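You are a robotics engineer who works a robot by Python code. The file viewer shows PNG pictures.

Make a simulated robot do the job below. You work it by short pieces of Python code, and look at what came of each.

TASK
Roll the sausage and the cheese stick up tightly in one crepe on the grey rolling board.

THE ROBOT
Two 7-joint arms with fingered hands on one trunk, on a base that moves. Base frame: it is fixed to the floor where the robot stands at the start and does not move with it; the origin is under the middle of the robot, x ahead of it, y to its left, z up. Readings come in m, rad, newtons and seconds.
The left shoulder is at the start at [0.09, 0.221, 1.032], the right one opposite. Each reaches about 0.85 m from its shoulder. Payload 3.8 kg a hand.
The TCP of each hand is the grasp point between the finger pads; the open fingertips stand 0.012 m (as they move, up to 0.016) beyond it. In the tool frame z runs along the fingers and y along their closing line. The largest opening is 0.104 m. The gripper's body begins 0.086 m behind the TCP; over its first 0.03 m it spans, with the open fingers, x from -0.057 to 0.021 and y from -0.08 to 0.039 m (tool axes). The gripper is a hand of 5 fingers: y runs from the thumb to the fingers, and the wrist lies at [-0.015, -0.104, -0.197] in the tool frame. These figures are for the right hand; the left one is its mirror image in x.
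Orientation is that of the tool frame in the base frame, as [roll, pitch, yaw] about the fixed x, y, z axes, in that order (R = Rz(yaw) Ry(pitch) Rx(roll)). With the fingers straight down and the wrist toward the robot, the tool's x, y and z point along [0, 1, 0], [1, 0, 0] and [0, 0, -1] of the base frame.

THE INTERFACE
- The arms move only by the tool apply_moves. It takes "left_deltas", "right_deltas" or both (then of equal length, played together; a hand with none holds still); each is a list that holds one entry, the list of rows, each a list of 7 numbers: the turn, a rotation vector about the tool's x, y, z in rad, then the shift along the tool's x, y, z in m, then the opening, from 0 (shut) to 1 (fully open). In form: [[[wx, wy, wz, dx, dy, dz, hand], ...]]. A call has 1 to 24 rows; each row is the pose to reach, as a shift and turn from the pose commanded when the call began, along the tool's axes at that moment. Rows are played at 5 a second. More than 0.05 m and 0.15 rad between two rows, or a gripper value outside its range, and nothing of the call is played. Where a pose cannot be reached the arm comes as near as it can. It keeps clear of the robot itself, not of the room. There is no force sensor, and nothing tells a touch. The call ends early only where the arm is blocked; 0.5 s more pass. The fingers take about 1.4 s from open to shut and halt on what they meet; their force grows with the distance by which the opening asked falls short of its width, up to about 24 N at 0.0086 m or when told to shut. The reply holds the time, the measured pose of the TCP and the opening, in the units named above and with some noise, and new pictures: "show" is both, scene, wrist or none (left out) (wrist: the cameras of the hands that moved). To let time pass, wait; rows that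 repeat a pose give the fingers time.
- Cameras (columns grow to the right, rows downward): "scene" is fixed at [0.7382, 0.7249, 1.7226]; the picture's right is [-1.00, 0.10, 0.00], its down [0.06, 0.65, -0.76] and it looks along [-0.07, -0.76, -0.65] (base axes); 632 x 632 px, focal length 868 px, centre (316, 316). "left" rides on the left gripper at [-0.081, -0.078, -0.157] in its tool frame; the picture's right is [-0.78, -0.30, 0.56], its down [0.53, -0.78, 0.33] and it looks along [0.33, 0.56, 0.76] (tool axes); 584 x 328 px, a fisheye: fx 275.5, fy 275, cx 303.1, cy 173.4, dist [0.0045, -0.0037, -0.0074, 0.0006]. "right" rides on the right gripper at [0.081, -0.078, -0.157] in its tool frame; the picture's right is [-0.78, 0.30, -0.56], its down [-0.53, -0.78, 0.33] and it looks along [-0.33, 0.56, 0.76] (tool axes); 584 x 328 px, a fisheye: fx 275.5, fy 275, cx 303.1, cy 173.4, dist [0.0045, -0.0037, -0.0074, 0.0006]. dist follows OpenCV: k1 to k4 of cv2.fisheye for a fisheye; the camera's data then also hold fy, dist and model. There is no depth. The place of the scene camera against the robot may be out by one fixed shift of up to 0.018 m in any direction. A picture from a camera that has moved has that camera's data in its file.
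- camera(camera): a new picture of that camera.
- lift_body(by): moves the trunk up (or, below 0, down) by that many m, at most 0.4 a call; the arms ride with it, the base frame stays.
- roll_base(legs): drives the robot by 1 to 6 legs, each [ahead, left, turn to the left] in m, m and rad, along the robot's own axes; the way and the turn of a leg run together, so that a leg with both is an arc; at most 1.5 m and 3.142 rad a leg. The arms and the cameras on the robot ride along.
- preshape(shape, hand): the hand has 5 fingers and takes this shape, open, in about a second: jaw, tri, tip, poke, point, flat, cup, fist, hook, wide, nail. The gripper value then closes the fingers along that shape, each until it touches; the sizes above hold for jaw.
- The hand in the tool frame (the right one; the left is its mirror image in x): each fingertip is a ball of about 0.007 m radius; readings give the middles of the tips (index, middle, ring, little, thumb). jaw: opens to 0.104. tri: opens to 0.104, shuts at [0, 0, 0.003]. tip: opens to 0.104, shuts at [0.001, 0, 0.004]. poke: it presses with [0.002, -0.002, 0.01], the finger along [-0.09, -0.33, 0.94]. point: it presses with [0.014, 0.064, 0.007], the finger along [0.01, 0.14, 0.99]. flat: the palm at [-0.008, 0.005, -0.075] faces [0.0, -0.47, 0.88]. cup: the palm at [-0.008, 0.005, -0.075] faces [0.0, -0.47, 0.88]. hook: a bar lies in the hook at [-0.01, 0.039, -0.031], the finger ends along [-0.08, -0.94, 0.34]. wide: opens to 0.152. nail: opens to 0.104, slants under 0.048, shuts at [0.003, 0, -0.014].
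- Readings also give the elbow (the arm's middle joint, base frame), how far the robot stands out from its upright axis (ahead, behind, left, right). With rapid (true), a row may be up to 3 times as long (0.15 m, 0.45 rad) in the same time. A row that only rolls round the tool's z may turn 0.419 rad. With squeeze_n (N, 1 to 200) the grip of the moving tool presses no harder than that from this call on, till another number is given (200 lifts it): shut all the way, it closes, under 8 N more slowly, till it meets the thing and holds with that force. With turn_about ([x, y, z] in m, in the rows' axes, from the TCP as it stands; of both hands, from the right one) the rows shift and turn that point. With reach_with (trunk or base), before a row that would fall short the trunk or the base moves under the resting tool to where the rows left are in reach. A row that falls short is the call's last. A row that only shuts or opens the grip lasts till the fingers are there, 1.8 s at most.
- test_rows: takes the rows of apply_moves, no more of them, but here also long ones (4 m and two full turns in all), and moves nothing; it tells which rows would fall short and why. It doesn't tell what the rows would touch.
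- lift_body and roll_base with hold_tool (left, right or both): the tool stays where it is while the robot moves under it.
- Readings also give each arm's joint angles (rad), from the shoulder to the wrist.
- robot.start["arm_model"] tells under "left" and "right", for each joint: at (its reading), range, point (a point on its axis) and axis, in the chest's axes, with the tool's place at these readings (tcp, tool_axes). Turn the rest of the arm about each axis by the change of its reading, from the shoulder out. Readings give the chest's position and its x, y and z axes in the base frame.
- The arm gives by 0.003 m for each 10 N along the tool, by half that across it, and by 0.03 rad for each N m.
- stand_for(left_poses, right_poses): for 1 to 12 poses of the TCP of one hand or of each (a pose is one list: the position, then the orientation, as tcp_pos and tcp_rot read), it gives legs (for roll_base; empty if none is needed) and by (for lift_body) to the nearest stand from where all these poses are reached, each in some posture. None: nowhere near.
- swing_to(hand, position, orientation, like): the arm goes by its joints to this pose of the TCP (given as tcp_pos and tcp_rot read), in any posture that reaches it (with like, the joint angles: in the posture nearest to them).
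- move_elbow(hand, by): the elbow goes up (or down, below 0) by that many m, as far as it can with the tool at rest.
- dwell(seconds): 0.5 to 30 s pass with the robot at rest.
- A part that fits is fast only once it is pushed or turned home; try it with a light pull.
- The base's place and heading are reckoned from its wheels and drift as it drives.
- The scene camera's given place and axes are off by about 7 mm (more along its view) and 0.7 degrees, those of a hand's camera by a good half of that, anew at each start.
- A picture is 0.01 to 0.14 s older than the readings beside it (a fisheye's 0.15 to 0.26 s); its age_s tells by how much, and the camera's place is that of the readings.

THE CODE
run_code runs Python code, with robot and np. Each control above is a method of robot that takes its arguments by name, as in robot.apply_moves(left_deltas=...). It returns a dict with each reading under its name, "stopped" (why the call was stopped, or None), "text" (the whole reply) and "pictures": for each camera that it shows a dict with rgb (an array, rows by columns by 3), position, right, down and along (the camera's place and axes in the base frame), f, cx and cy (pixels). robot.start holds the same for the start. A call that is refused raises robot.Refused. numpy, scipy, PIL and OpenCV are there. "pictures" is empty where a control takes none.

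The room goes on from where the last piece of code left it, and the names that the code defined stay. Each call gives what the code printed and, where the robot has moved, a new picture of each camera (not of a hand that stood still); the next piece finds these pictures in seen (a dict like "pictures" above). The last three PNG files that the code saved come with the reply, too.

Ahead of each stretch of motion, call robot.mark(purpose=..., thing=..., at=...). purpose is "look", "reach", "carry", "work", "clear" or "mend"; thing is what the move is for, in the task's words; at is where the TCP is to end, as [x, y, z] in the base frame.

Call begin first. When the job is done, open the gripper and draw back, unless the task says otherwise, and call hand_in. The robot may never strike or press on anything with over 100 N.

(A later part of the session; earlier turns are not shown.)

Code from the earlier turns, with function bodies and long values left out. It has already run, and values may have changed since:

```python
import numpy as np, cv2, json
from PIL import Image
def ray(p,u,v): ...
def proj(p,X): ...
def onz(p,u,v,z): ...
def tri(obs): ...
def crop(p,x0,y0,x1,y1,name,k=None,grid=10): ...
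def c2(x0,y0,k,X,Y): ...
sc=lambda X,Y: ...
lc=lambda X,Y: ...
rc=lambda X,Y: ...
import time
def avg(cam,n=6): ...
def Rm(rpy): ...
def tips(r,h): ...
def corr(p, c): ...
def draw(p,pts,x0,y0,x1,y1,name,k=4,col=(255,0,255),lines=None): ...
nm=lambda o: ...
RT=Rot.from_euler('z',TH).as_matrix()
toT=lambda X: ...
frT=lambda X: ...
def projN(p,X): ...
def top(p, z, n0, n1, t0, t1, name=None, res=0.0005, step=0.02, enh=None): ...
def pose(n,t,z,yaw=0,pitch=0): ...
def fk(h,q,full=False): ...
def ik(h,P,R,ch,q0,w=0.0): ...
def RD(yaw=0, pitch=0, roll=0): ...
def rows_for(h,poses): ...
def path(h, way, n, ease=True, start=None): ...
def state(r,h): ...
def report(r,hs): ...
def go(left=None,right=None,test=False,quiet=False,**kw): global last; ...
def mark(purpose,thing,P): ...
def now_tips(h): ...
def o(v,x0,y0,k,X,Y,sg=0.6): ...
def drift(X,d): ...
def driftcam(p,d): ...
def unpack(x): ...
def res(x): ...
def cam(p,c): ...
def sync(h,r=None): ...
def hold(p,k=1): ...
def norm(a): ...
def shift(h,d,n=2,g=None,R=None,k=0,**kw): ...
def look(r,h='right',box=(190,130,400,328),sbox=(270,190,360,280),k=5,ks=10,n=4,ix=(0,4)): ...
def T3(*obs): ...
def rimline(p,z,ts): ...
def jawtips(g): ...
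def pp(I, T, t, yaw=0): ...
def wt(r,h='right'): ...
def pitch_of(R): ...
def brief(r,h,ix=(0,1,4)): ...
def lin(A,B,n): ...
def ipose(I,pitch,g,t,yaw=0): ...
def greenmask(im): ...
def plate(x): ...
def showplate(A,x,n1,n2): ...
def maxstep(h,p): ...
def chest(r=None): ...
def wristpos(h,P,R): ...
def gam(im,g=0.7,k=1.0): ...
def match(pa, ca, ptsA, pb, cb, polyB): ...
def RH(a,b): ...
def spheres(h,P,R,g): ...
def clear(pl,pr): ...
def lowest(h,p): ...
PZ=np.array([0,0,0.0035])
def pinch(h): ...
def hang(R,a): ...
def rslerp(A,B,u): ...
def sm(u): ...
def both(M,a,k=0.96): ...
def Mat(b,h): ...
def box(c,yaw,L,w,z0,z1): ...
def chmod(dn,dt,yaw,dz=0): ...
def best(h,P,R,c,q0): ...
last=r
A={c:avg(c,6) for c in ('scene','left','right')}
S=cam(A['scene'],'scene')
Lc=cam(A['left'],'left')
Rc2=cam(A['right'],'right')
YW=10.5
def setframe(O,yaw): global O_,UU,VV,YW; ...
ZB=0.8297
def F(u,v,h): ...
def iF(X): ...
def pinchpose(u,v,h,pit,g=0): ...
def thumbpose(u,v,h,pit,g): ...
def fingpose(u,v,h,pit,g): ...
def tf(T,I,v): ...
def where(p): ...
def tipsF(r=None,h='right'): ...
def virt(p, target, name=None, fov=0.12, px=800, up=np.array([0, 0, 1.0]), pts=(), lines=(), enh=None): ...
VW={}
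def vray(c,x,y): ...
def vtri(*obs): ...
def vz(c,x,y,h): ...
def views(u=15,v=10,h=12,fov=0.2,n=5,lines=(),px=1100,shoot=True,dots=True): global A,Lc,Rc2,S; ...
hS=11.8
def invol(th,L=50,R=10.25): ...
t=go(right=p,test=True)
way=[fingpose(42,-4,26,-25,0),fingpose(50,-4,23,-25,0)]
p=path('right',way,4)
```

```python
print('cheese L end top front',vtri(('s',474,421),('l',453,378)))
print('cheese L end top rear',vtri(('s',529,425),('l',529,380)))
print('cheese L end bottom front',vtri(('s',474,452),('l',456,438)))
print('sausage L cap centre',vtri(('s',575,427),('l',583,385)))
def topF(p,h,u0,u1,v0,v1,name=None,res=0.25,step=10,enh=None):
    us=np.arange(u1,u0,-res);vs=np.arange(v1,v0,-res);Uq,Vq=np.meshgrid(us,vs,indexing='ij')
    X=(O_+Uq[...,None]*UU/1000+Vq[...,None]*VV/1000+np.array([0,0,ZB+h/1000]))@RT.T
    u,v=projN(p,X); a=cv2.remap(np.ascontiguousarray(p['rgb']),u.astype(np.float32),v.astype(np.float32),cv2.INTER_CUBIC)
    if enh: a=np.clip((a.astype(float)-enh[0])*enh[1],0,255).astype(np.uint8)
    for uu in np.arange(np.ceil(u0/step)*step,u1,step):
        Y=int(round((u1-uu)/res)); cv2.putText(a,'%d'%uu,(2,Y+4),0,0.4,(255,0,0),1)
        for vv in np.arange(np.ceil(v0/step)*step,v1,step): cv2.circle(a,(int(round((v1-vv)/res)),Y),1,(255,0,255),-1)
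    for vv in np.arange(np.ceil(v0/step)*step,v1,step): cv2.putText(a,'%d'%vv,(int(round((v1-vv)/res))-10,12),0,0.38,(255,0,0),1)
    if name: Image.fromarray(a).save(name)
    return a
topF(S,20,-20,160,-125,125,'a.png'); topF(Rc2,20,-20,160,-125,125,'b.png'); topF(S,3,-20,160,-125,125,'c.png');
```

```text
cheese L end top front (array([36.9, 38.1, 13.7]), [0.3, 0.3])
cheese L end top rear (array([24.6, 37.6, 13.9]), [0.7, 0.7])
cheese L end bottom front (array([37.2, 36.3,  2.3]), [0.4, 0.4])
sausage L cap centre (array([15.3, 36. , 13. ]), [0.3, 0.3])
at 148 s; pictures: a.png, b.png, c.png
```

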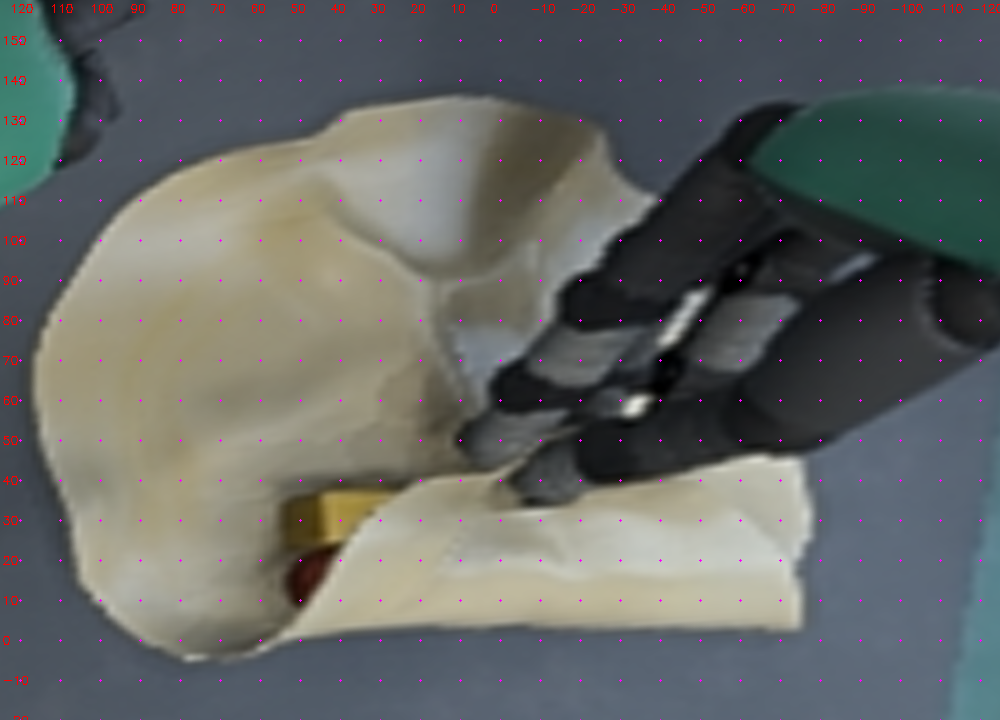

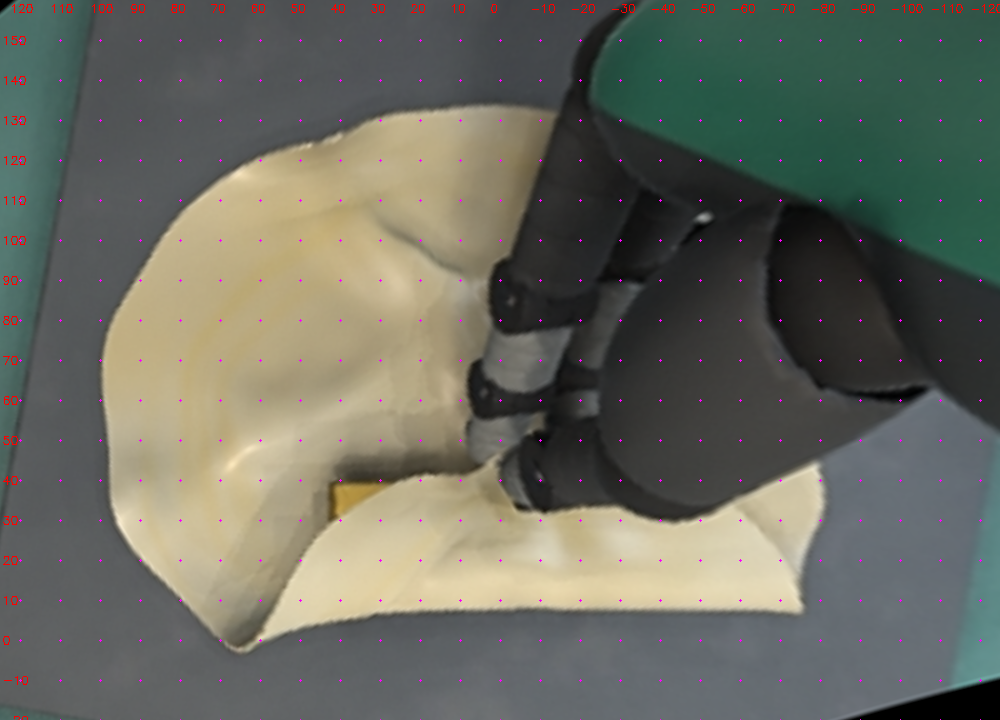

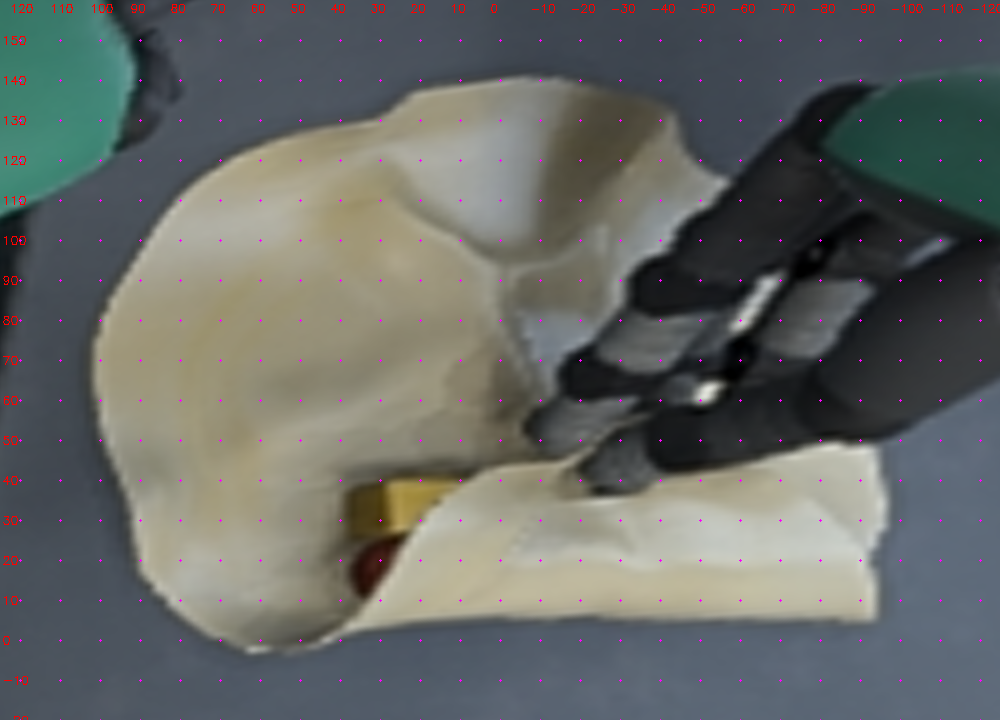

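```python
from PIL import ImageDraw
def cr(a,b): return a[...,0]*b[...,1]-a[...,1]*b[...,0]
def pe(a): return np.stack([-a[...,1],a[...,0]],-1)
def dot(a,b): return a[...,0]*b[...,0]+a[...,1]*b[...,1]
class Sim:
    def __init__(s,pars,X0,ps,pc,ac=0.,ds=0.004):
        s.B=B=len(pars); s.N=N=len(X0); s.ds=ds; s.X=np.tile(X0,(B,1,1)).astype(float); s.V=np.zeros_like(s.X)
        g=lambda k,d: np.array([p.get(k,d) for p in pars],float)
        x=(np.arange(N)-(N-1)/2)*ds; w=np.clip(2*np.sqrt(np.maximum(0.1**2-x**2,0)),0.09,1)
        s.m=g('rho',2.)[:,None]*w*ds; s.kb=(g('rho',2.)*9.81*g('Lg',0.018)**3)[:,None]*w[1:-1]/ds
        s.ps=np.tile(ps,(B,1)).astype(float);s.vs=np.zeros((B,2));s.ws=np.zeros(B);s.as_=np.zeros(B)
        s.pc=np.tile(pc,(B,1)).astype(float);s.vc=np.zeros((B,2));s.wc=np.zeros(B);s.ac=np.full(B,ac)
        s.ms,s.mc=0.02,0.014; s.R=0.00875;s.a=0.0063; s.Is=0.5*s.ms*s.R**2*1.5; s.Ic=s.mc*(2*s.a)**2/6*1.5
        mb,mf,mh,mcc,msc=g('mb',.7),g('mf',.7),g('mh',1.2),g('mcc',.7),g('msc',.6)
        s.mu=np.concatenate([np.repeat(q[:,None],n,1) for q,n in((mb,N),(mf,N),(mf,N),(mh,N),(mh,N),(mcc,N),(mf,4),(msc,1),(mh,2),(mh,2))],1)
        s.h=np.zeros_like(s.mu); s.bi=np.arange(B)[:,None]; s.fr=[]; s.k=0
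    def nb(s):
        X=s.X;M=(X[:,1:]+X[:,:-1])/2; D=((X[:,:,None]-M[:,None])**2).sum(-1); i=np.arange(s.N)[:,None];j=np.arange(s.N-1)[None]
        D[:,np.abs(i-j-0.5)<4]=1; s.js=D.argmin(2)
        s.jc=((s.corners()[:,:,None]-M[:,None])**2).sum(-1).argmin(2)
    def corners(s):
        c,sn=np.cos(s.ac),np.sin(s.ac); q=np.array([[1,1],[1,-1],[-1,-1],[-1,1.]])*(s.a-0.001)
        return s.pc[:,None]+np.stack([c[:,None]*q[:,0]-sn[:,None]*q[:,1],sn[:,None]*q[:,0]+c[:,None]*q[:,1]],-1)
    def sdfc(s,P):
        c,sn=np.cos(s.ac)[:,None],np.sin(s.ac)[:,None]; r=P-s.pc[:,None]; l=np.stack([c*r[...,0]+sn*r[...,1],-sn*r[...,0]+c*r[...,1]],-1)
        b=s.a-0.001; e=l-np.clip(l,-b,b); L=np.sqrt(dot(e,e))+1e-9; e=e/L[...,None]
        return L-0.001,np.stack([c*e[...,0]-sn*e[...,1],sn*e[...,0]+c*e[...,1]],-1),r
    def step(s,dt,H,HV):
        # H: (B,2,5) tip x,y, shaft angle, length, radius ; HV: (B,2,3)
        if s.k%8==0: s.nb()
        s.k+=1; X,V,N,B=s.X,s.V,s.N,s.B; rn=0.001
        E=X[:,1:]-X[:,:-1];L=np.sqrt(dot(E,E));T=E/L[...,None]; dV=V[:,1:]-V[:,:-1]
        f=(2500*(L-s.ds)+0.15*dot(dV,T))[...,None]*T
        th=np.arctan2(cr(T[:,:-1],T[:,1:]),dot(T[:,:-1],T[:,1:])); om=cr(T,dV)/L; M=s.kb*(th+0.0002*(om[:,1:]-om[:,:-1]))
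        Mq=np.zeros((B,N));Mq[:,1:-1]=M; f=f-((Mq[:,1:]-Mq[:,:-1])/L)[...,None]*pe(T)
        Fx=np.zeros_like(X);Fx[:,:-1]+=f;Fx[:,1:]-=f
        ds_,ns,vs=[],[],[]
        n0=np.zeros_like(X);n0[...,1]=1; ds_.append(rn-X[...,1]);ns.append(n0);vs.append(V)
        r1=X-s.ps[:,None];l=np.sqrt(dot(r1,r1));n=r1/l[...,None]; ds_.append(s.R+rn-l);ns.append(n);vs.append(V-s.vs[:,None]-s.ws[:,None,None]*pe(r1))
        l,n,r2=s.sdfc(X); ds_.append(rn-l);ns.append(n);vs.append(V-s.vc[:,None]-s.wc[:,None,None]*pe(r2))
        dirs=np.stack([np.cos(H[...,2]),np.sin(H[...,2])],-1)
        for k in(0,1):
            r=X-H[:,k,None,:2];a=np.clip(dot(r,dirs[:,k,None]),0,H[:,k,None,3]);e=r-a[...,None]*dirs[:,k,None];l=np.sqrt(dot(e,e))+1e-9
            ds_.append(H[:,k,None,4]+rn-l);ns.append(e/l[...,None]);vs.append(V-HV[:,k,None,:2]-HV[:,k,None,2:3]*pe(r))
        def seg(P,j):
            A_=X[s.bi,j];Ee=E[s.bi,j];a=np.clip(dot(P-A_,Ee)/dot(Ee,Ee),0,1);e=P-A_-a[...,None]*Ee;l=np.sqrt(dot(e,e))+1e-9
            return l,e/l[...,None],a,V[s.bi,j]+a[...,None]*dV[s.bi,j]
        l,n,a5,v=seg(X,s.js); ds_.append(2*rn-l);ns.append(n);vs.append(V-v)
        Cn=s.corners(); l,n,a6,v=seg(Cn,s.jc); r6=Cn-s.pc[:,None]-n*0.002; ds_.append(2*rn-l);ns.append(n);vs.append(s.vc[:,None]+s.wc[:,None,None]*pe(r6)-v)
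        l,n,r=s.sdfc(s.ps[:,None]); r7s=-n*s.R;r7c=r+r7s; ds_.append(s.R-l);ns.append(n);vs.append(s.vs[:,None]+s.ws[:,None,None]*pe(r7s)-s.vc[:,None]-s.wc[:,None,None]*pe(r7c))
        r=s.ps[:,None]-H[...,:2];a=np.clip(dot(r,dirs),0,H[...,3]);e=r-a[...,None]*dirs;l=np.sqrt(dot(e,e));n=e/l[...,None];r8=-n*s.R
        ds_.append(s.R+H[...,4]-l);ns.append(n);vs.append(s.vs[:,None]+s.ws[:,None,None]*pe(r8)-HV[...,:2]-HV[...,2:3]*pe(r+r8))
        l,n,r=s.sdfc(H[...,:2]);r9=r-n*H[...,4:5]; ds_.append(H[...,4]-l);ns.append(-n);vs.append(s.vc[:,None]+s.wc[:,None,None]*pe(r9)-HV[...,:2]-HV[...,2:3]*pe(-n*H[...,4:5]))
        d=np.concatenate(ds_,1);n=np.concatenate(ns,1);v=np.concatenate(vs,1);t=pe(n);on=d>0
        fn=np.where(on,np.maximum(1800*d-0.25*dot(v,n),0),0);vt=dot(v,t);lim=s.mu*fn
        s.h=np.clip(s.h-900*vt*dt,-lim,lim);ft=np.clip(s.h-0.15*vt,-lim,lim)
        Fc=fn[...,None]*n+ft[...,None]*t; Fn=Fc[:,:6*N].reshape(B,6,N,2); Fx+=Fn.sum(1)
        F6=Fc[:,6*N:6*N+4];F7=Fc[:,6*N+4:6*N+5];F8=Fc[:,6*N+5:6*N+7];F9=Fc[:,6*N+7:]
        j=np.concatenate([s.js,s.jc],1)+s.bi*N;a=np.concatenate([a5,a6],1);Ff=np.concatenate([Fn[:,5],F6],1)
        jj=np.concatenate([j.ravel(),j.ravel()+1]);ww=np.concatenate([(1-a).ravel(),a.ravel()])
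        for c in(0,1): Fx[...,c]-=np.bincount(jj,ww*np.tile(Ff[...,c].ravel(),2),B*N).reshape(B,N)
        Fs=-Fn[:,1].sum(1)+F7[:,0]+F8.sum(1);Ts=-cr(r1,Fn[:,1]).sum(1)+cr(r7s,F7)[:,0]+cr(r8,F8).sum(1)
        Fq=-Fn[:,2].sum(1)+F6.sum(1)-F7[:,0]+F9.sum(1);Tq=-cr(r2,Fn[:,2]).sum(1)+cr(r6,F6).sum(1)-cr(r7c,F7)[:,0]+cr(r9,F9).sum(1)
        s.hf=np.stack([Fn[:,3].sum(1)+F8[:,0]+F9[:,0],Fn[:,4].sum(1)+F8[:,1]+F9[:,1]],1)
        G=np.array([0,-9.81]);dm=1-12*dt
        s.V=(V+dt*(Fx/s.m[...,None]+G))*dm;s.X=X+dt*s.V
        s.vs=(s.vs+dt*(Fs/s.ms+G))*dm;s.ps=s.ps+dt*s.vs;s.ws=(s.ws+dt*Ts/s.Is)*dm;s.as_=s.as_+dt*s.ws
        s.vc=(s.vc+dt*(Fq/s.mc+G))*dm;s.pc=s.pc+dt*s.vc;s.wc=(s.wc+dt*Tq/s.Ic)*dm;s.ac=s.ac+dt*s.wc
    def run(s,H0,H1,T,dt=2e-4,snap=True):
        n=int(T/dt);HV=(H1-H0)[...,:3]/T;fm=np.zeros((s.B,2))
        for i in range(n):
            s.step(dt,H0+(H1-H0)*(i+1)/n,HV)
            if i%20==0: fm=np.maximum(fm,np.linalg.norm(s.hf,axis=-1))
        if snap: s.fr.append((s.X.copy(),s.ps.copy(),s.as_.copy(),s.pc.copy(),s.ac.copy(),H1.copy(),fm))
    def pic(s,name,rows=None,frs=None,x0=-15,x1=110,hh=58,k=1.6,lab=None):
        rows=range(s.B) if rows is None else rows; fr=s.fr if frs is None else [s.fr[i] for i in frs]
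        W_,H_=int((x1-x0)*k),int(hh*k); im=Image.new('RGB',(W_*len(fr),H_*len(rows)),'white')
        for c,(X,ps,as_,pc,ac,H,fm) in enumerate(fr):
            for r_,b in enumerate(rows):
                t=Image.new('RGB',(W_*2,H_*2),'white');d=ImageDraw.Draw(t);f=lambda p:((p[0]*1000-x0)*k*2,(H_-3-p[1]*1000*k)*2)
                def circ(p,R,col): x,y=f(p);q=R*2000*k;d.ellipse([x-q,y-q,x+q,y+q],fill=col)
                for j in(0,1):
                    for a in np.linspace(0,H[b,j,3],30): circ(H[b,j,:2]+a*np.array([np.cos(H[b,j,2]),np.sin(H[b,j,2])]),H[b,j,4],(170,170,170))
                circ(ps[b],0.00875,(200,60,50))
                q=[f(pc[b]+0.0063*2**.5*np.array([np.cos(ac[b]+a),np.sin(ac[b]+a)])) for a in np.pi/4+np.arange(4)*np.pi/2];d.polygon(q,fill=(230,190,40))
                d.line([f(p) for p in X[b]],fill=(0,0,160),width=int(3*k));circ(X[b,-1],0.0014,(0,200,0))
                t=t.resize((W_,H_),Image.LANCZOS);d=ImageDraw.Draw(t);d.rectangle([0,0,W_-1,H_-1],outline=(200,200,200));d.text((2,1),'%d: %.1f %.1f'%(b,*fm[b]),fill=(0,0,0));im.paste(t,(c*W_,r_*H_))
        im.save(name)
def handH(T,I):
    T=np.array(T,float);I=np.array(I,float);D=np.linalg.norm(I-T);g=np.clip((D-14.5)/104,0,1);pit=np.arctan2(*(I-T)[::-1])
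    return np.array([[T[0]/1e3,T[1]/1e3,pit+np.radians(90+33-28*g),0.035,0.007],[I[0]/1e3,I[1]/1e3,pit+np.radians(90-32+35*g),0.035,0.007]])
def chain0(tip=37):
    pts=[(141.,1.),(16,1)]+[(16-9.8*np.sin(a),10.8-9.8*np.cos(a)) for a in np.linspace(0,np.radians(190),20)[1:]]
    e=np.array(pts[-1]);pts.append(tuple(e+(tip-1.7)*np.array([np.cos(.14),-np.sin(.14)])));pts=np.array(pts)
    L=np.r_[0,np.cumsum(np.linalg.norm(np.diff(pts,axis=0),axis=1))];n=int(L[-1]/4)+1;q=L[-1]-4*np.arange(n)[::-1]
    return np.stack([np.interp(q,L,pts[:,0]),np.interp(q,L,pts[:,1])],1)/1000
PARS=[dict(),dict(mb=1,mf=1,mcc=1,msc=1,mh=1.2),dict(mb=.5,mf=.4,mcc=.4,msc=.4,mh=1.0),dict(Lg=0.023,mb=.8,mf=.8,mcc=.8,msc=.8,mh=1.5)]
def trial(plans,pars=PARS,tip=37,T=0.22,sim=None):
    s=sim or Sim([p for _ in plans for p in pars],chain0(tip),np.array([0.016,0.0108]),np.array([0.0312,0.0083]))
    Hs=[np.array([handH(*pl[i]) for pl in plans for _ in pars]) for i in range(len(plans[0]))]
    for a,b in zip(Hs[:-1],Hs[1:]): s.run(a,b,T)
    return s
t0=time.time()
pl=[((38,25),(66,28)),((22,33),(51,25)),((3,32),(48,20)),((-6,20),(47,14)),((-3,8),(46.5,11))]
s=trial([pl]); print(time.time()-t0); s.pic('a.png',k=2.2)
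```

```text
5.733145236968994
at 148 s; pictures: a.png
```

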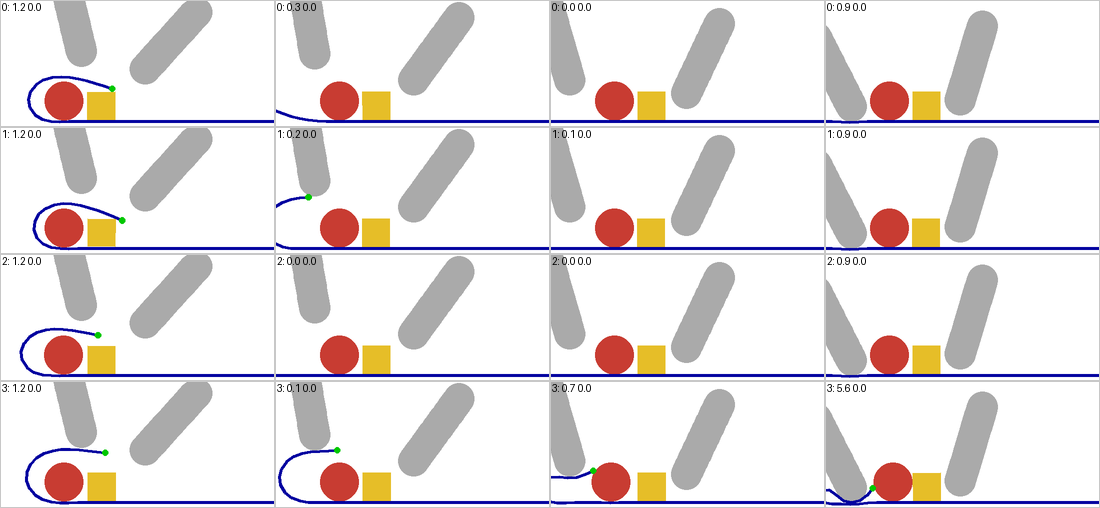

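```python
import copy
def pre():
    return [((31,26.6),(62,26)),((31,23.2),(58,28)),((31,23.2),(47,25)),((31,23.2),(46.5,15.5)),((20,33),(46,14.5)),((2,31),(46,13.5)),((-6,18),(46,12.5)),((-2,8),(45.5,12))]
t0=time.time()
s=trial([pre()],T=0.15); print(time.time()-t0); s.pic('a.png',k=1.9,x1=80)
s0=copy.deepcopy(s)
def fork(s0,n):
    s=copy.deepcopy(s0)
    for k,v in list(s.__dict__.items()):
        if isinstance(v,np.ndarray) and k!='bi' and v.shape[0]==s0.B: setattr(s,k,np.concatenate([v]*n,0))
    s.B=s0.B*n; s.bi=np.arange(s.B)[:,None]; s.fr=[]; return s
st=pre()[-1]
scoop=[st,((3,12),(46,11.5)),((9,17),(46.5,11)),((15,22),(49,11)),((21,26),(54,11)),((28,29),(62,11)),((36,30),(74,13)),((46,29),(86,18)),((52,29),(92,25))]
def rigid(a,I,D=47): a=np.radians(a); return ((I[0]-D*np.cos(a),I[1]+D*np.sin(a)),I)
rig=[st,rigid(10,(47,11.5)),rigid(25,(50,11)),rigid(40,(53,11)),rigid(55,(57,11.5)),((34,43),(63,11)),((40,37),(72,11)),((48,33),(84,15)),((56,30),(94,25))]
t0=time.time()
s=trial([scoop,rig],sim=fork(s0,2),T=0.15); print(time.time()-t0); s.pic('b.png',k=1.7,x0=-5,x1=95)
```

```text
6.590360879898071
9.096957683563232
at 148 s; pictures: a.png, b.png
```

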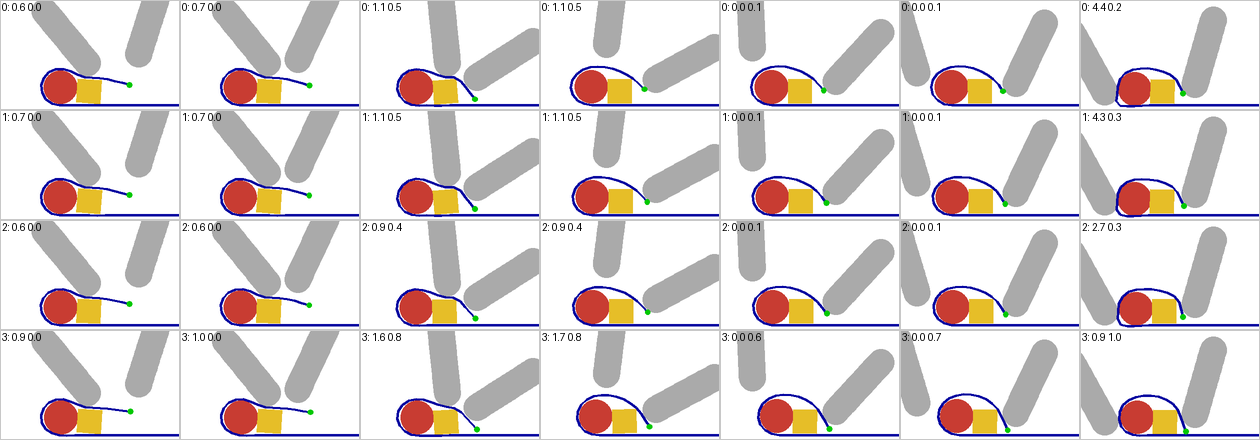

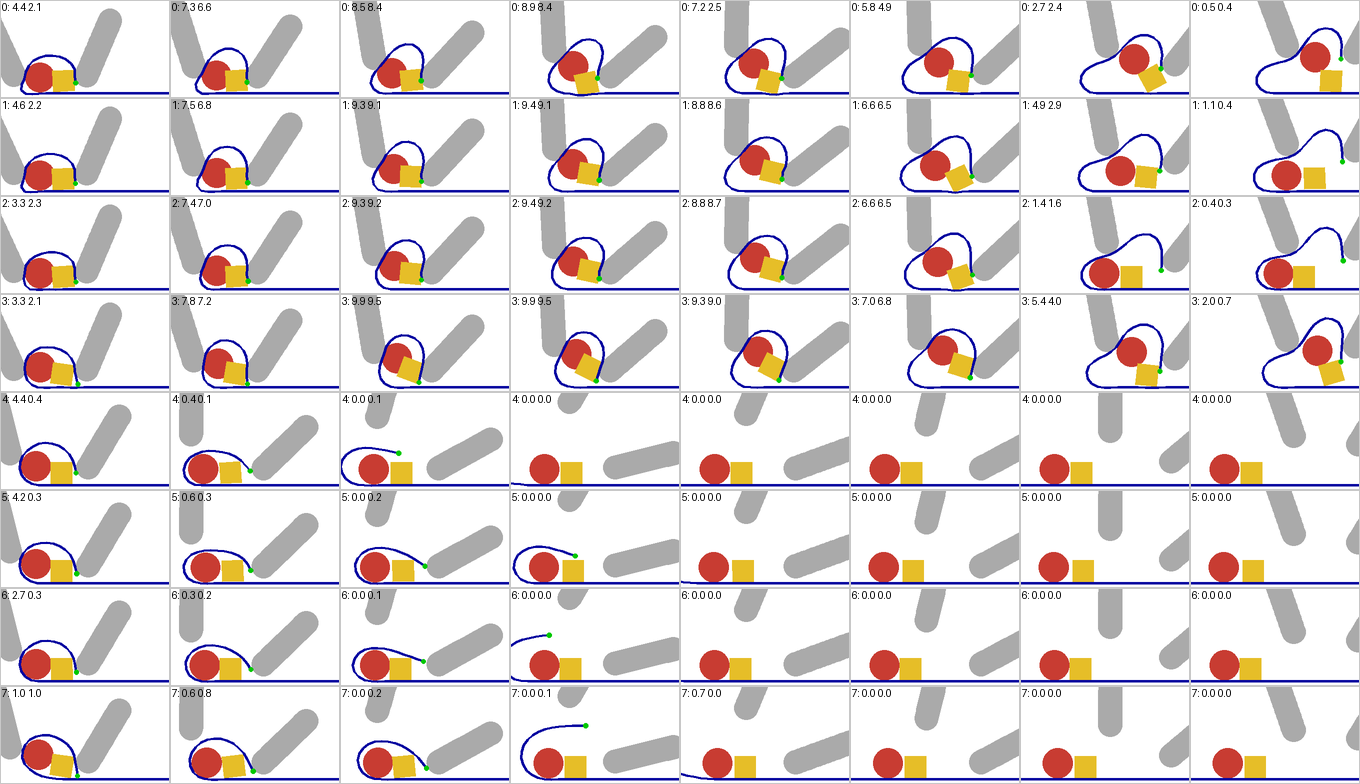

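```python
def chainL(adv):
    us=16+adv
    pts=[(141.,1.),(us,1)]+[(us-9.8*np.sin(a),10.8-9.8*np.cos(a)) for a in np.linspace(0,np.radians(190),20)[1:]]
    e=np.array(pts[-1]);pts.append(tuple(e+(37+adv-1.7)*np.array([np.cos(.14),-np.sin(.14)])));pts=np.array(pts)
    L=np.r_[0,np.cumsum(np.linalg.norm(np.diff(pts,axis=0),axis=1))];n=int(L[-1]/4)+1;q=L[-1]-4*np.arange(n)[::-1]
    return np.stack([np.interp(q,L,pts[:,0]),np.interp(q,L,pts[:,1])],1)/1000
def mk(adv,pars): return Sim(pars,chainL(adv),np.array([0.016+adv/1e3,0.0108]),np.array([0.0312+adv/1e3,0.0083]))
pars=[dict(Lg=l,mb=m,mf=m,mcc=m) for m in(.5,.9) for l in(0.012,0.015,0.018,0.021)]
fr=[]
for adv in(0,6,12,18,26):
    s=mk(adv,pars)
    trial([[((31+adv,26.6),(80+adv,40)),((31+adv,23.2),(80+adv,40)),((31+adv,25),(80+adv,40)),((31+adv,45),(80+adv,60)),((31+adv,65),(80+adv,80)),((31+adv,66),(80+adv,80))]],pars=pars,sim=s,T=0.15)
    fr.append(s.fr[-1])
s.fr=fr; s.pic('a.png',k=1.8,x0=-15,x1=110,hh=45)
Al=avg('left',12); Lc=cam(Al,'left'); As=avg('scene',12); S=cam(As,'scene')
_,VW['l']=virt(Lc,F(55,0,10),'b.png',fov=0.22,px=1300,enh=(40,1.4)); _,VW['s']=virt(S,F(55,0,10),'c.png',fov=0.27,px=1300,enh=(60,1.6))
```

```text
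at 148 s; pictures: a.png, b.png, c.png
```

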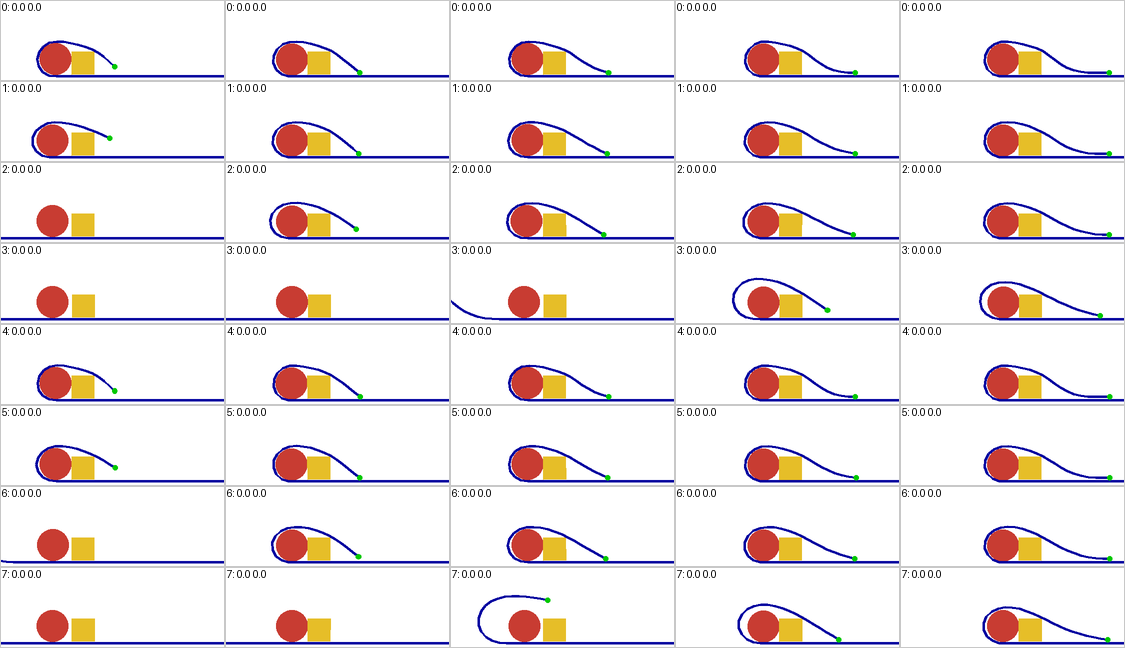

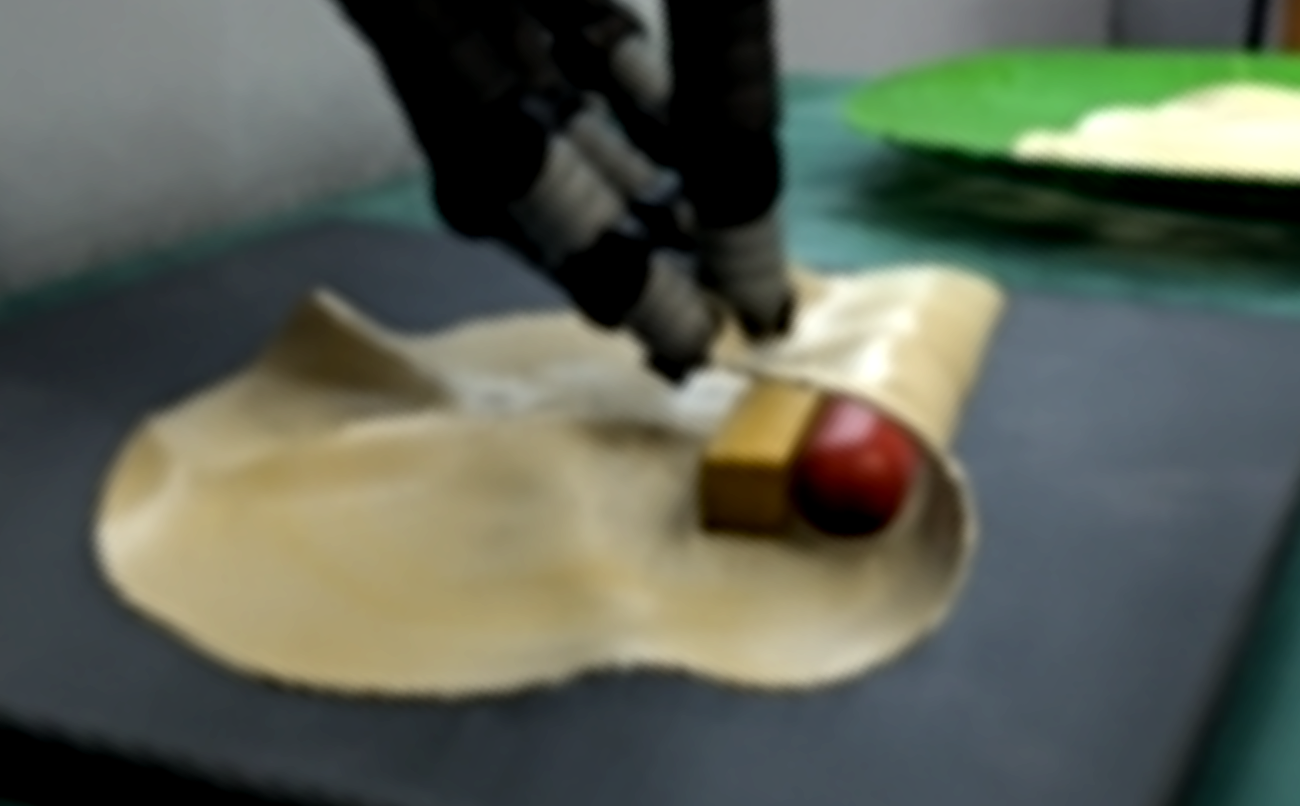

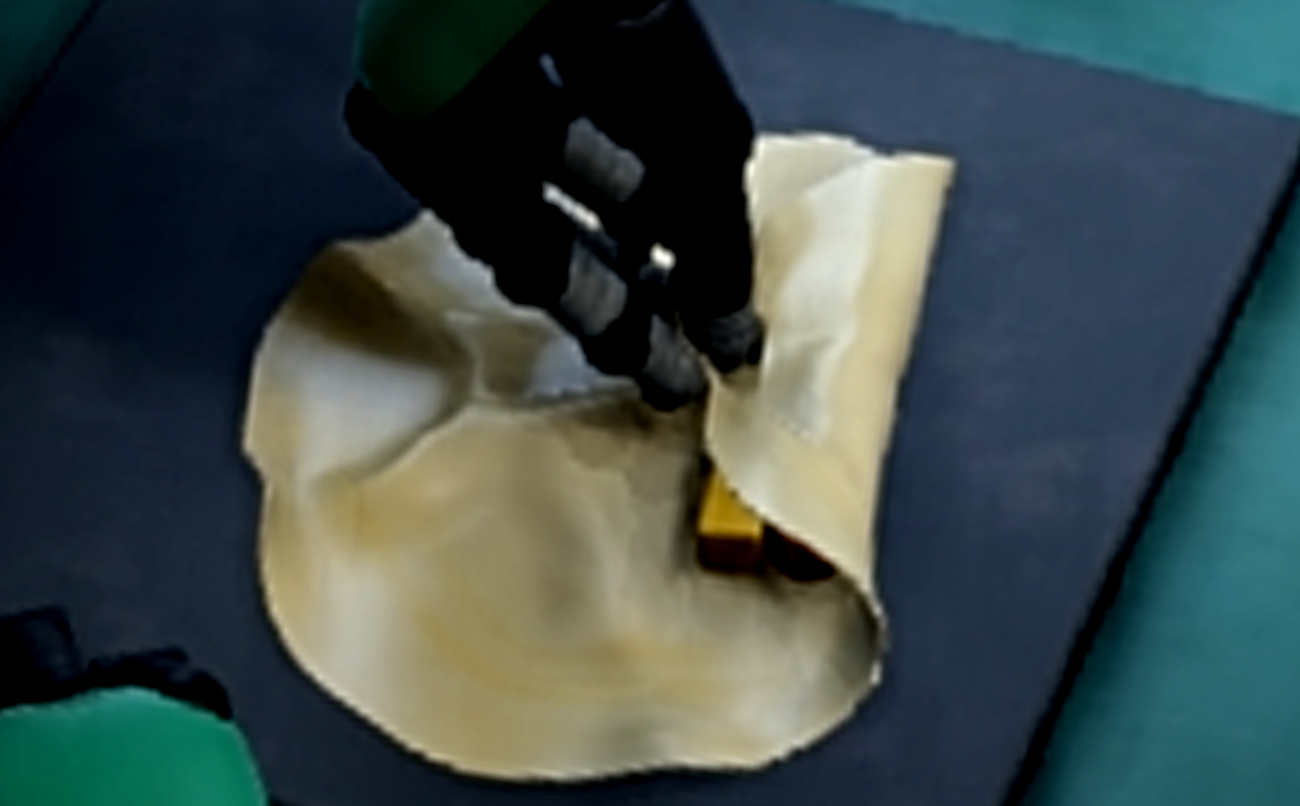

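```python
class Sim3(Sim):
    K=3
    def __init__(s,pars,*a,**k):
        super().__init__(pars,*a,**k); N=s.N;K=s.K
        g=lambda k,d: np.array([p.get(k,d) for p in pars],float)
        mb,mf,mh,mcc,msc=g('mb',.7),g('mf',.7),g('mh',1.2),g('mcc',.7),g('msc',.6)
        s.mu=np.concatenate([np.repeat(q[:,None],n,1) for q,n in((mb,N),(mf,N),(mf,N),(mcc,N),(mh,K*N),(mf,4),(msc,1),(mh,K),(mh,K))],1)
        s.h=np.zeros_like(s.mu); s.hf=np.zeros((s.B,K,2)); s.off=np.zeros((s.B,K,2)); s.dg=np.zeros(s.B); s.Hp=None
    def step(s,dt,H,HV):
        if s.k%8==0: s.nb()
        s.k+=1; X,V,N,B,K=s.X,s.V,s.N,s.B,s.K; rn=0.001
        E=X[:,1:]-X[:,:-1];L=np.sqrt(dot(E,E));T=E/L[...,None]; dV=V[:,1:]-V[:,:-1]
        f=(2500*(L-s.ds)+0.15*dot(dV,T))[...,None]*T
        th=np.arctan2(cr(T[:,:-1],T[:,1:]),dot(T[:,:-1],T[:,1:])); om=cr(T,dV)/L; M=s.kb*(th+0.0002*(om[:,1:]-om[:,:-1]))
        Mq=np.zeros((B,N));Mq[:,1:-1]=M; f=f-((Mq[:,1:]-Mq[:,:-1])/L)[...,None]*pe(T)
        Fx=np.zeros_like(X);Fx[:,:-1]+=f;Fx[:,1:]-=f
        ds_,ns,vs=[],[],[]
        n0=np.zeros_like(X);n0[...,1]=1; ds_.append(rn-X[...,1]);ns.append(n0);vs.append(V)
        r1=X-s.ps[:,None];l=np.sqrt(dot(r1,r1));n=r1/l[...,None]; ds_.append(s.R+rn-l);ns.append(n);vs.append(V-s.vs[:,None]-s.ws[:,None,None]*pe(r1))
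        l,n,r2=s.sdfc(X); ds_.append(rn-l);ns.append(n);vs.append(V-s.vc[:,None]-s.wc[:,None,None]*pe(r2))
        def seg(P,j):
            A_=X[s.bi,j];Ee=E[s.bi,j];a=np.clip(dot(P-A_,Ee)/dot(Ee,Ee),0,1);e=P-A_-a[...,None]*Ee;l=np.sqrt(dot(e,e))+1e-9
            return l,e/l[...,None],a,V[s.bi,j]+a[...,None]*dV[s.bi,j]
        l,n,a5,v=seg(X,s.js); ds_.append(2*rn-l);ns.append(n);vs.append(V-v)
        dirs=np.stack([np.cos(H[...,2]),np.sin(H[...,2])],-1)
        r=X[:,None]-H[:,:,None,:2];a=np.clip(dot(r,dirs[:,:,None]),0,H[:,:,None,3]);e=r-a[...,None]*dirs[:,:,None];l=np.sqrt(dot(e,e))+1e-9
        ds_.append((H[:,:,None,4]+rn-l).reshape(B,-1));ns.append((e/l[...,None]).reshape(B,-1,2));vs.append((V[:,None]-HV[:,:,None,:2]-HV[:,:,None,2:3]*pe(r)).reshape(B,-1,2))
        Cn=s.corners(); l,n,a6,v=seg(Cn,s.jc); r6=Cn-s.pc[:,None]-n*0.002; ds_.append(2*rn-l);ns.append(n);vs.append(s.vc[:,None]+s.wc[:,None,None]*pe(r6)-v)
        l,n,r=s.sdfc(s.ps[:,None]); r7s=-n*s.R;r7c=r+r7s; ds_.append(s.R-l);ns.append(n);vs.append(s.vs[:,None]+s.ws[:,None,None]*pe(r7s)-s.vc[:,None]-s.wc[:,None,None]*pe(r7c))
        r=s.ps[:,None]-H[...,:2];a=np.clip(dot(r,dirs),0,H[...,3]);e=r-a[...,None]*dirs;l=np.sqrt(dot(e,e));n=e/l[...,None];r8=-n*s.R
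        ds_.append(s.R+H[...,4]-l);ns.append(n);vs.append(s.vs[:,None]+s.ws[:,None,None]*pe(r8)-HV[...,:2]-HV[...,2:3]*pe(r+r8))
        l,n,r=s.sdfc(H[...,:2]);r9=r-n*H[...,4:5]; ds_.append(H[...,4]-l);ns.append(-n);vs.append(s.vc[:,None]+s.wc[:,None,None]*pe(r9)-HV[...,:2]-HV[...,2:3]*pe(-n*H[...,4:5]))
        d=np.concatenate(ds_,1);n=np.concatenate(ns,1);v=np.concatenate(vs,1);t=pe(n);on=d>0
        fn=np.where(on,np.maximum(2600*d-0.25*dot(v,n),0),0);vt=dot(v,t);lim=s.mu*fn
        s.h=np.clip(s.h-1300*vt*dt,-lim,lim);ft=np.clip(s.h-0.15*vt,-lim,lim)
        Fc=fn[...,None]*n+ft[...,None]*t; o=(4+K)*N; Fn=Fc[:,:o].reshape(B,4+K,N,2); Fx+=Fn.sum(1)
        F6=Fc[:,o:o+4];F7=Fc[:,o+4:o+5];F8=Fc[:,o+5:o+5+K];F9=Fc[:,o+5+K:]
        j=np.concatenate([s.js,s.jc],1)+s.bi*N;a=np.concatenate([a5,a6],1);Ff=np.concatenate([Fn[:,3],F6],1)
        jj=np.concatenate([j.ravel(),j.ravel()+1]);ww=np.concatenate([(1-a).ravel(),a.ravel()])
        for c in(0,1): Fx[...,c]-=np.bincount(jj,ww*np.tile(Ff[...,c].ravel(),2),B*N).reshape(B,N)
        Fs=-Fn[:,1].sum(1)+F7[:,0]+F8.sum(1);Ts=-cr(r1,Fn[:,1]).sum(1)+cr(r7s,F7)[:,0]+cr(r8,F8).sum(1)
        Fq=-Fn[:,2].sum(1)+F6.sum(1)-F7[:,0]+F9.sum(1);Tq=-cr(r2,Fn[:,2]).sum(1)+cr(r6,F6).sum(1)-cr(r7c,F7)[:,0]+cr(r9,F9).sum(1)
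        s.hf=Fn[:,4:].sum(2)+F8+F9
        G=np.array([0,-9.81]);dm=1-12*dt
        s.V=(V+dt*(Fx/s.m[...,None]+G))*dm;s.X=X+dt*s.V
        s.vs=(s.vs+dt*(Fs/s.ms+G))*dm;s.ps=s.ps+dt*s.vs;s.ws=(s.ws+dt*Ts/s.Is)*dm;s.as_=s.as_+dt*s.ws
        s.vc=(s.vc+dt*(Fq/s.mc+G))*dm;s.pc=s.pc+dt*s.vc;s.wc=(s.wc+dt*Tq/s.Ic)*dm;s.ac=s.ac+dt*s.wc
    def run(s,H0,H1,T,dt=2e-4,snap=True,Fmax=2.5):
        n=int(T/dt);fm=np.zeros((s.B,s.K))
        if s.Hp is None: s.Hp=H0.copy()
        for i in range(n):
            H=H0+(H1-H0)*(i+1)/n
            y=H[:,1,:2]-H[:,0,:2];y/=np.linalg.norm(y,axis=1)[:,None]
            sq=np.minimum(dot(s.hf[:,0],y),-dot(s.hf[:,1],y)); s.dg=np.maximum(s.dg+dt*np.clip((sq-Fmax)*0.05,-0.1,0.15),0)
            s.off+=(-s.hf/np.array([2500,2500,1000.])[:,None]-s.off)*dt/0.02
            H[:,0,:2]-=y*s.dg[:,None]/2;H[:,1,:2]+=y*s.dg[:,None]/2;H[...,:2]+=s.off
            s.step(dt,H,(H-s.Hp)[...,:3]/dt);s.Hp=H
            if i%20==0: fm=np.maximum(fm,np.linalg.norm(s.hf,axis=-1))
        if snap: s.fr.append((s.X.copy(),s.ps.copy(),s.as_.copy(),s.pc.copy(),s.ac.copy(),H.copy(),fm))
    def pic(s,name,rows=None,frs=None,x0=-15,x1=110,hh=58,k=1.6,follow=False):
        rows=range(s.B) if rows is None else rows; fr=s.fr if frs is None else [s.fr[i] for i in frs]
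        W_,H_=int((x1-x0)*k),int(hh*k); im=Image.new('RGB',(W_*len(fr),H_*len(rows)),'white')
        for c,(X,ps,as_,pc,ac,H,fm) in enumerate(fr):
            for r_,b in enumerate(rows):
                xo=x0+((ps[b,0]+pc[b,0])*500 if follow else 0)
                t=Image.new('RGB',(W_*2,H_*2),'white');d=ImageDraw.Draw(t);f=lambda p:((p[0]*1000-xo)*k*2,(H_-3-p[1]*1000*k)*2)
                def circ(p,R,col): x,y=f(p);q=R*2000*k;d.ellipse([x-q,y-q,x+q,y+q],fill=col)
                for j in range(s.K):
                    for a in np.linspace(0,H[b,j,3],50): circ(H[b,j,:2]+a*np.array([np.cos(H[b,j,2]),np.sin(H[b,j,2])]),H[b,j,4],(170,170,170) if j<2 else (150,200,170))
                circ(ps[b],0.00875,(200,60,50))
                q=[f(pc[b]+0.0063*2**.5*np.array([np.cos(ac[b]+a),np.sin(ac[b]+a)])) for a in np.pi/4+np.arange(4)*np.pi/2];d.polygon(q,fill=(230,190,40))
                d.line([f(p) for p in X[b]],fill=(0,0,160),width=int(2.6*k));circ(X[b,-1],0.0014,(0,200,0))
                t=t.resize((W_,H_),Image.LANCZOS);d=ImageDraw.Draw(t);d.rectangle([0,0,W_-1,H_-1],outline=(200,200,200));d.text((2,1),'%d: %.1f %.1f %.1f u%.0f'%(b,*fm[b],(ps[b,0]+pc[b,0])*500),fill=(0,0,0));im.paste(t,(c*W_,r_*H_))
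        im.save(name)
FAR=(-100,80,170)
def H3(T,I,L=FAR): return np.vstack([handH(T,I),[L[0]/1e3,L[1]/1e3,np.radians(L[2]),0.09,0.007]])
def play(s,plans,T=0.15,Fmax=2.5):
    n=s.B//len(plans); Hs=[np.array([H3(*pl[i]) for pl in plans for _ in range(n)]) for i in range(len(plans[0]))]
    for i,(a,b) in enumerate(zip(Hs[:-1],Hs[1:])): s.run(a,b,T[i] if hasattr(T,'__len__') else T,Fmax=Fmax)
    return s
def mk3(adv,pars): return Sim3(pars,chainL(adv),np.array([0.016+adv/1e3,0.0108]),np.array([0.0312+adv/1e3,0.0083]))
PARS=[dict(Lg=.012,mb=.8,mf=.8,mcc=.8,msc=.8),dict(Lg=.015),dict(Lg=.015,mb=.5,mf=.4,mcc=.4,msc=.4,mh=1.0),dict(Lg=.018,mb=1,mf=1,mcc=1,msc=1)]
PIN=(17,27.6,120)
pre3=[((25,45),(62,40),(17,28.6,120)),((25,45),(62,40),PIN),((0,36),(48,24),PIN),((-8,18),(47.5,15),PIN),((-4,8),(47,12),PIN),((3,8.5),(43,12),(17,45,120))]
t0=time.time(); s0=play(mk3(0,PARS),[pre3]); s0.pic('a.png',k=2,x1=80)
def rg(a,I,D=40): a=np.radians(a); return ((I[0]-D*np.cos(a),I[1]+D*np.sin(a)),I)
st=pre3[-1]; U0=(17,145,120)
rot=[st,rg(10,(45,13))+(U0,),rg(25,(48,13))+(U0,),rg(40,(51,13.5))+(U0,),rg(55,(54,14))+(U0,)]
s1=play(fork(s0,1),[rot]); s1.pic('b.png',k=2.4,x0=-5,x1=95); print(time.time()-t0)
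```

```text
11.834174871444702
at 148 s; pictures: a.png, b.png
```

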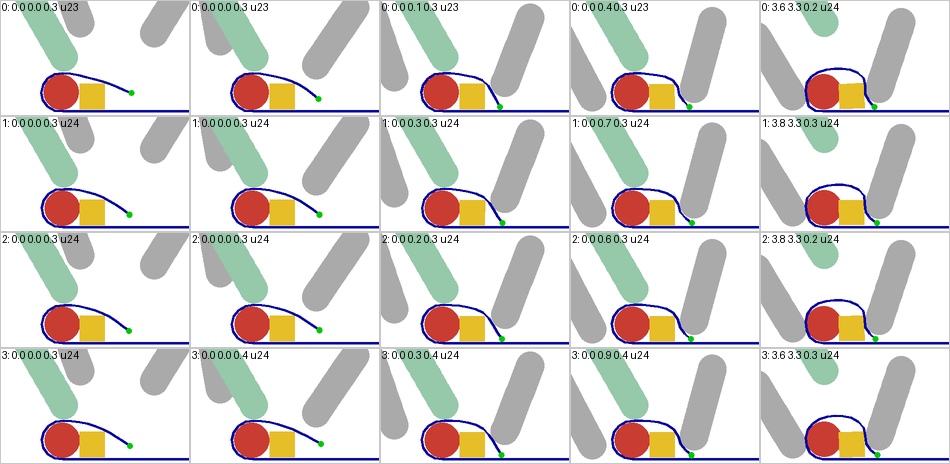

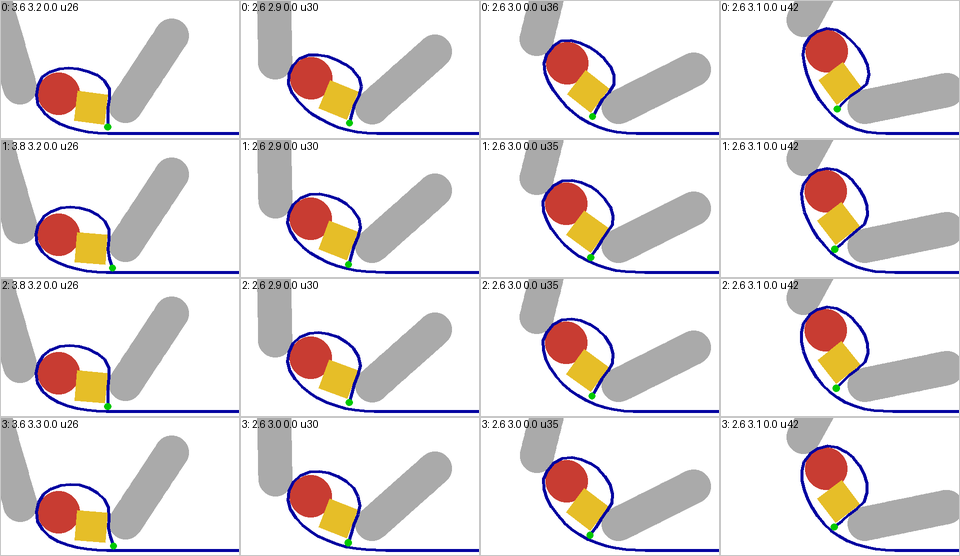

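```python
e0=rot[-1]; T0=(26.5,53.3)
E1=[e0,((34,51),(58,12),U0),((42,47),(66,11),U0),((50,42),(76,11),U0),((58,36),(87,11),U0),((66,32),(98,14),U0),((74,31),(105,18),U0),((80,50),(112,35),U0)]
E2=[e0[:2]+((-5,30,170),),e0[:2]+((17,30,170),),((26,62),(60,12),(22,30,170)),((35,70),(72,12),(32,31,170)),((45,75),(86,14),(43,32,170)),((60,85),(100,25),(56,31,170)),((70,95),(115,45),(72,29.5,175)),((90,115),(135,65),(100,29.5,177))]
E3=[e0,((26,60),(62,12),U0),((30,70),(75,14),U0),((30,80),(80,40),U0)]; E3+=[E3[-1]]*4
t0=time.time(); s2=fork(s1,3); s2.Hp=None; play(s2,[E1,E2,E3]); s2.pic('a.png',k=1.7,x0=-5,x1=110,hh=54); print(time.time()-t0)
```

```text
11.714632034301758
at 148 s; pictures: a.png
```

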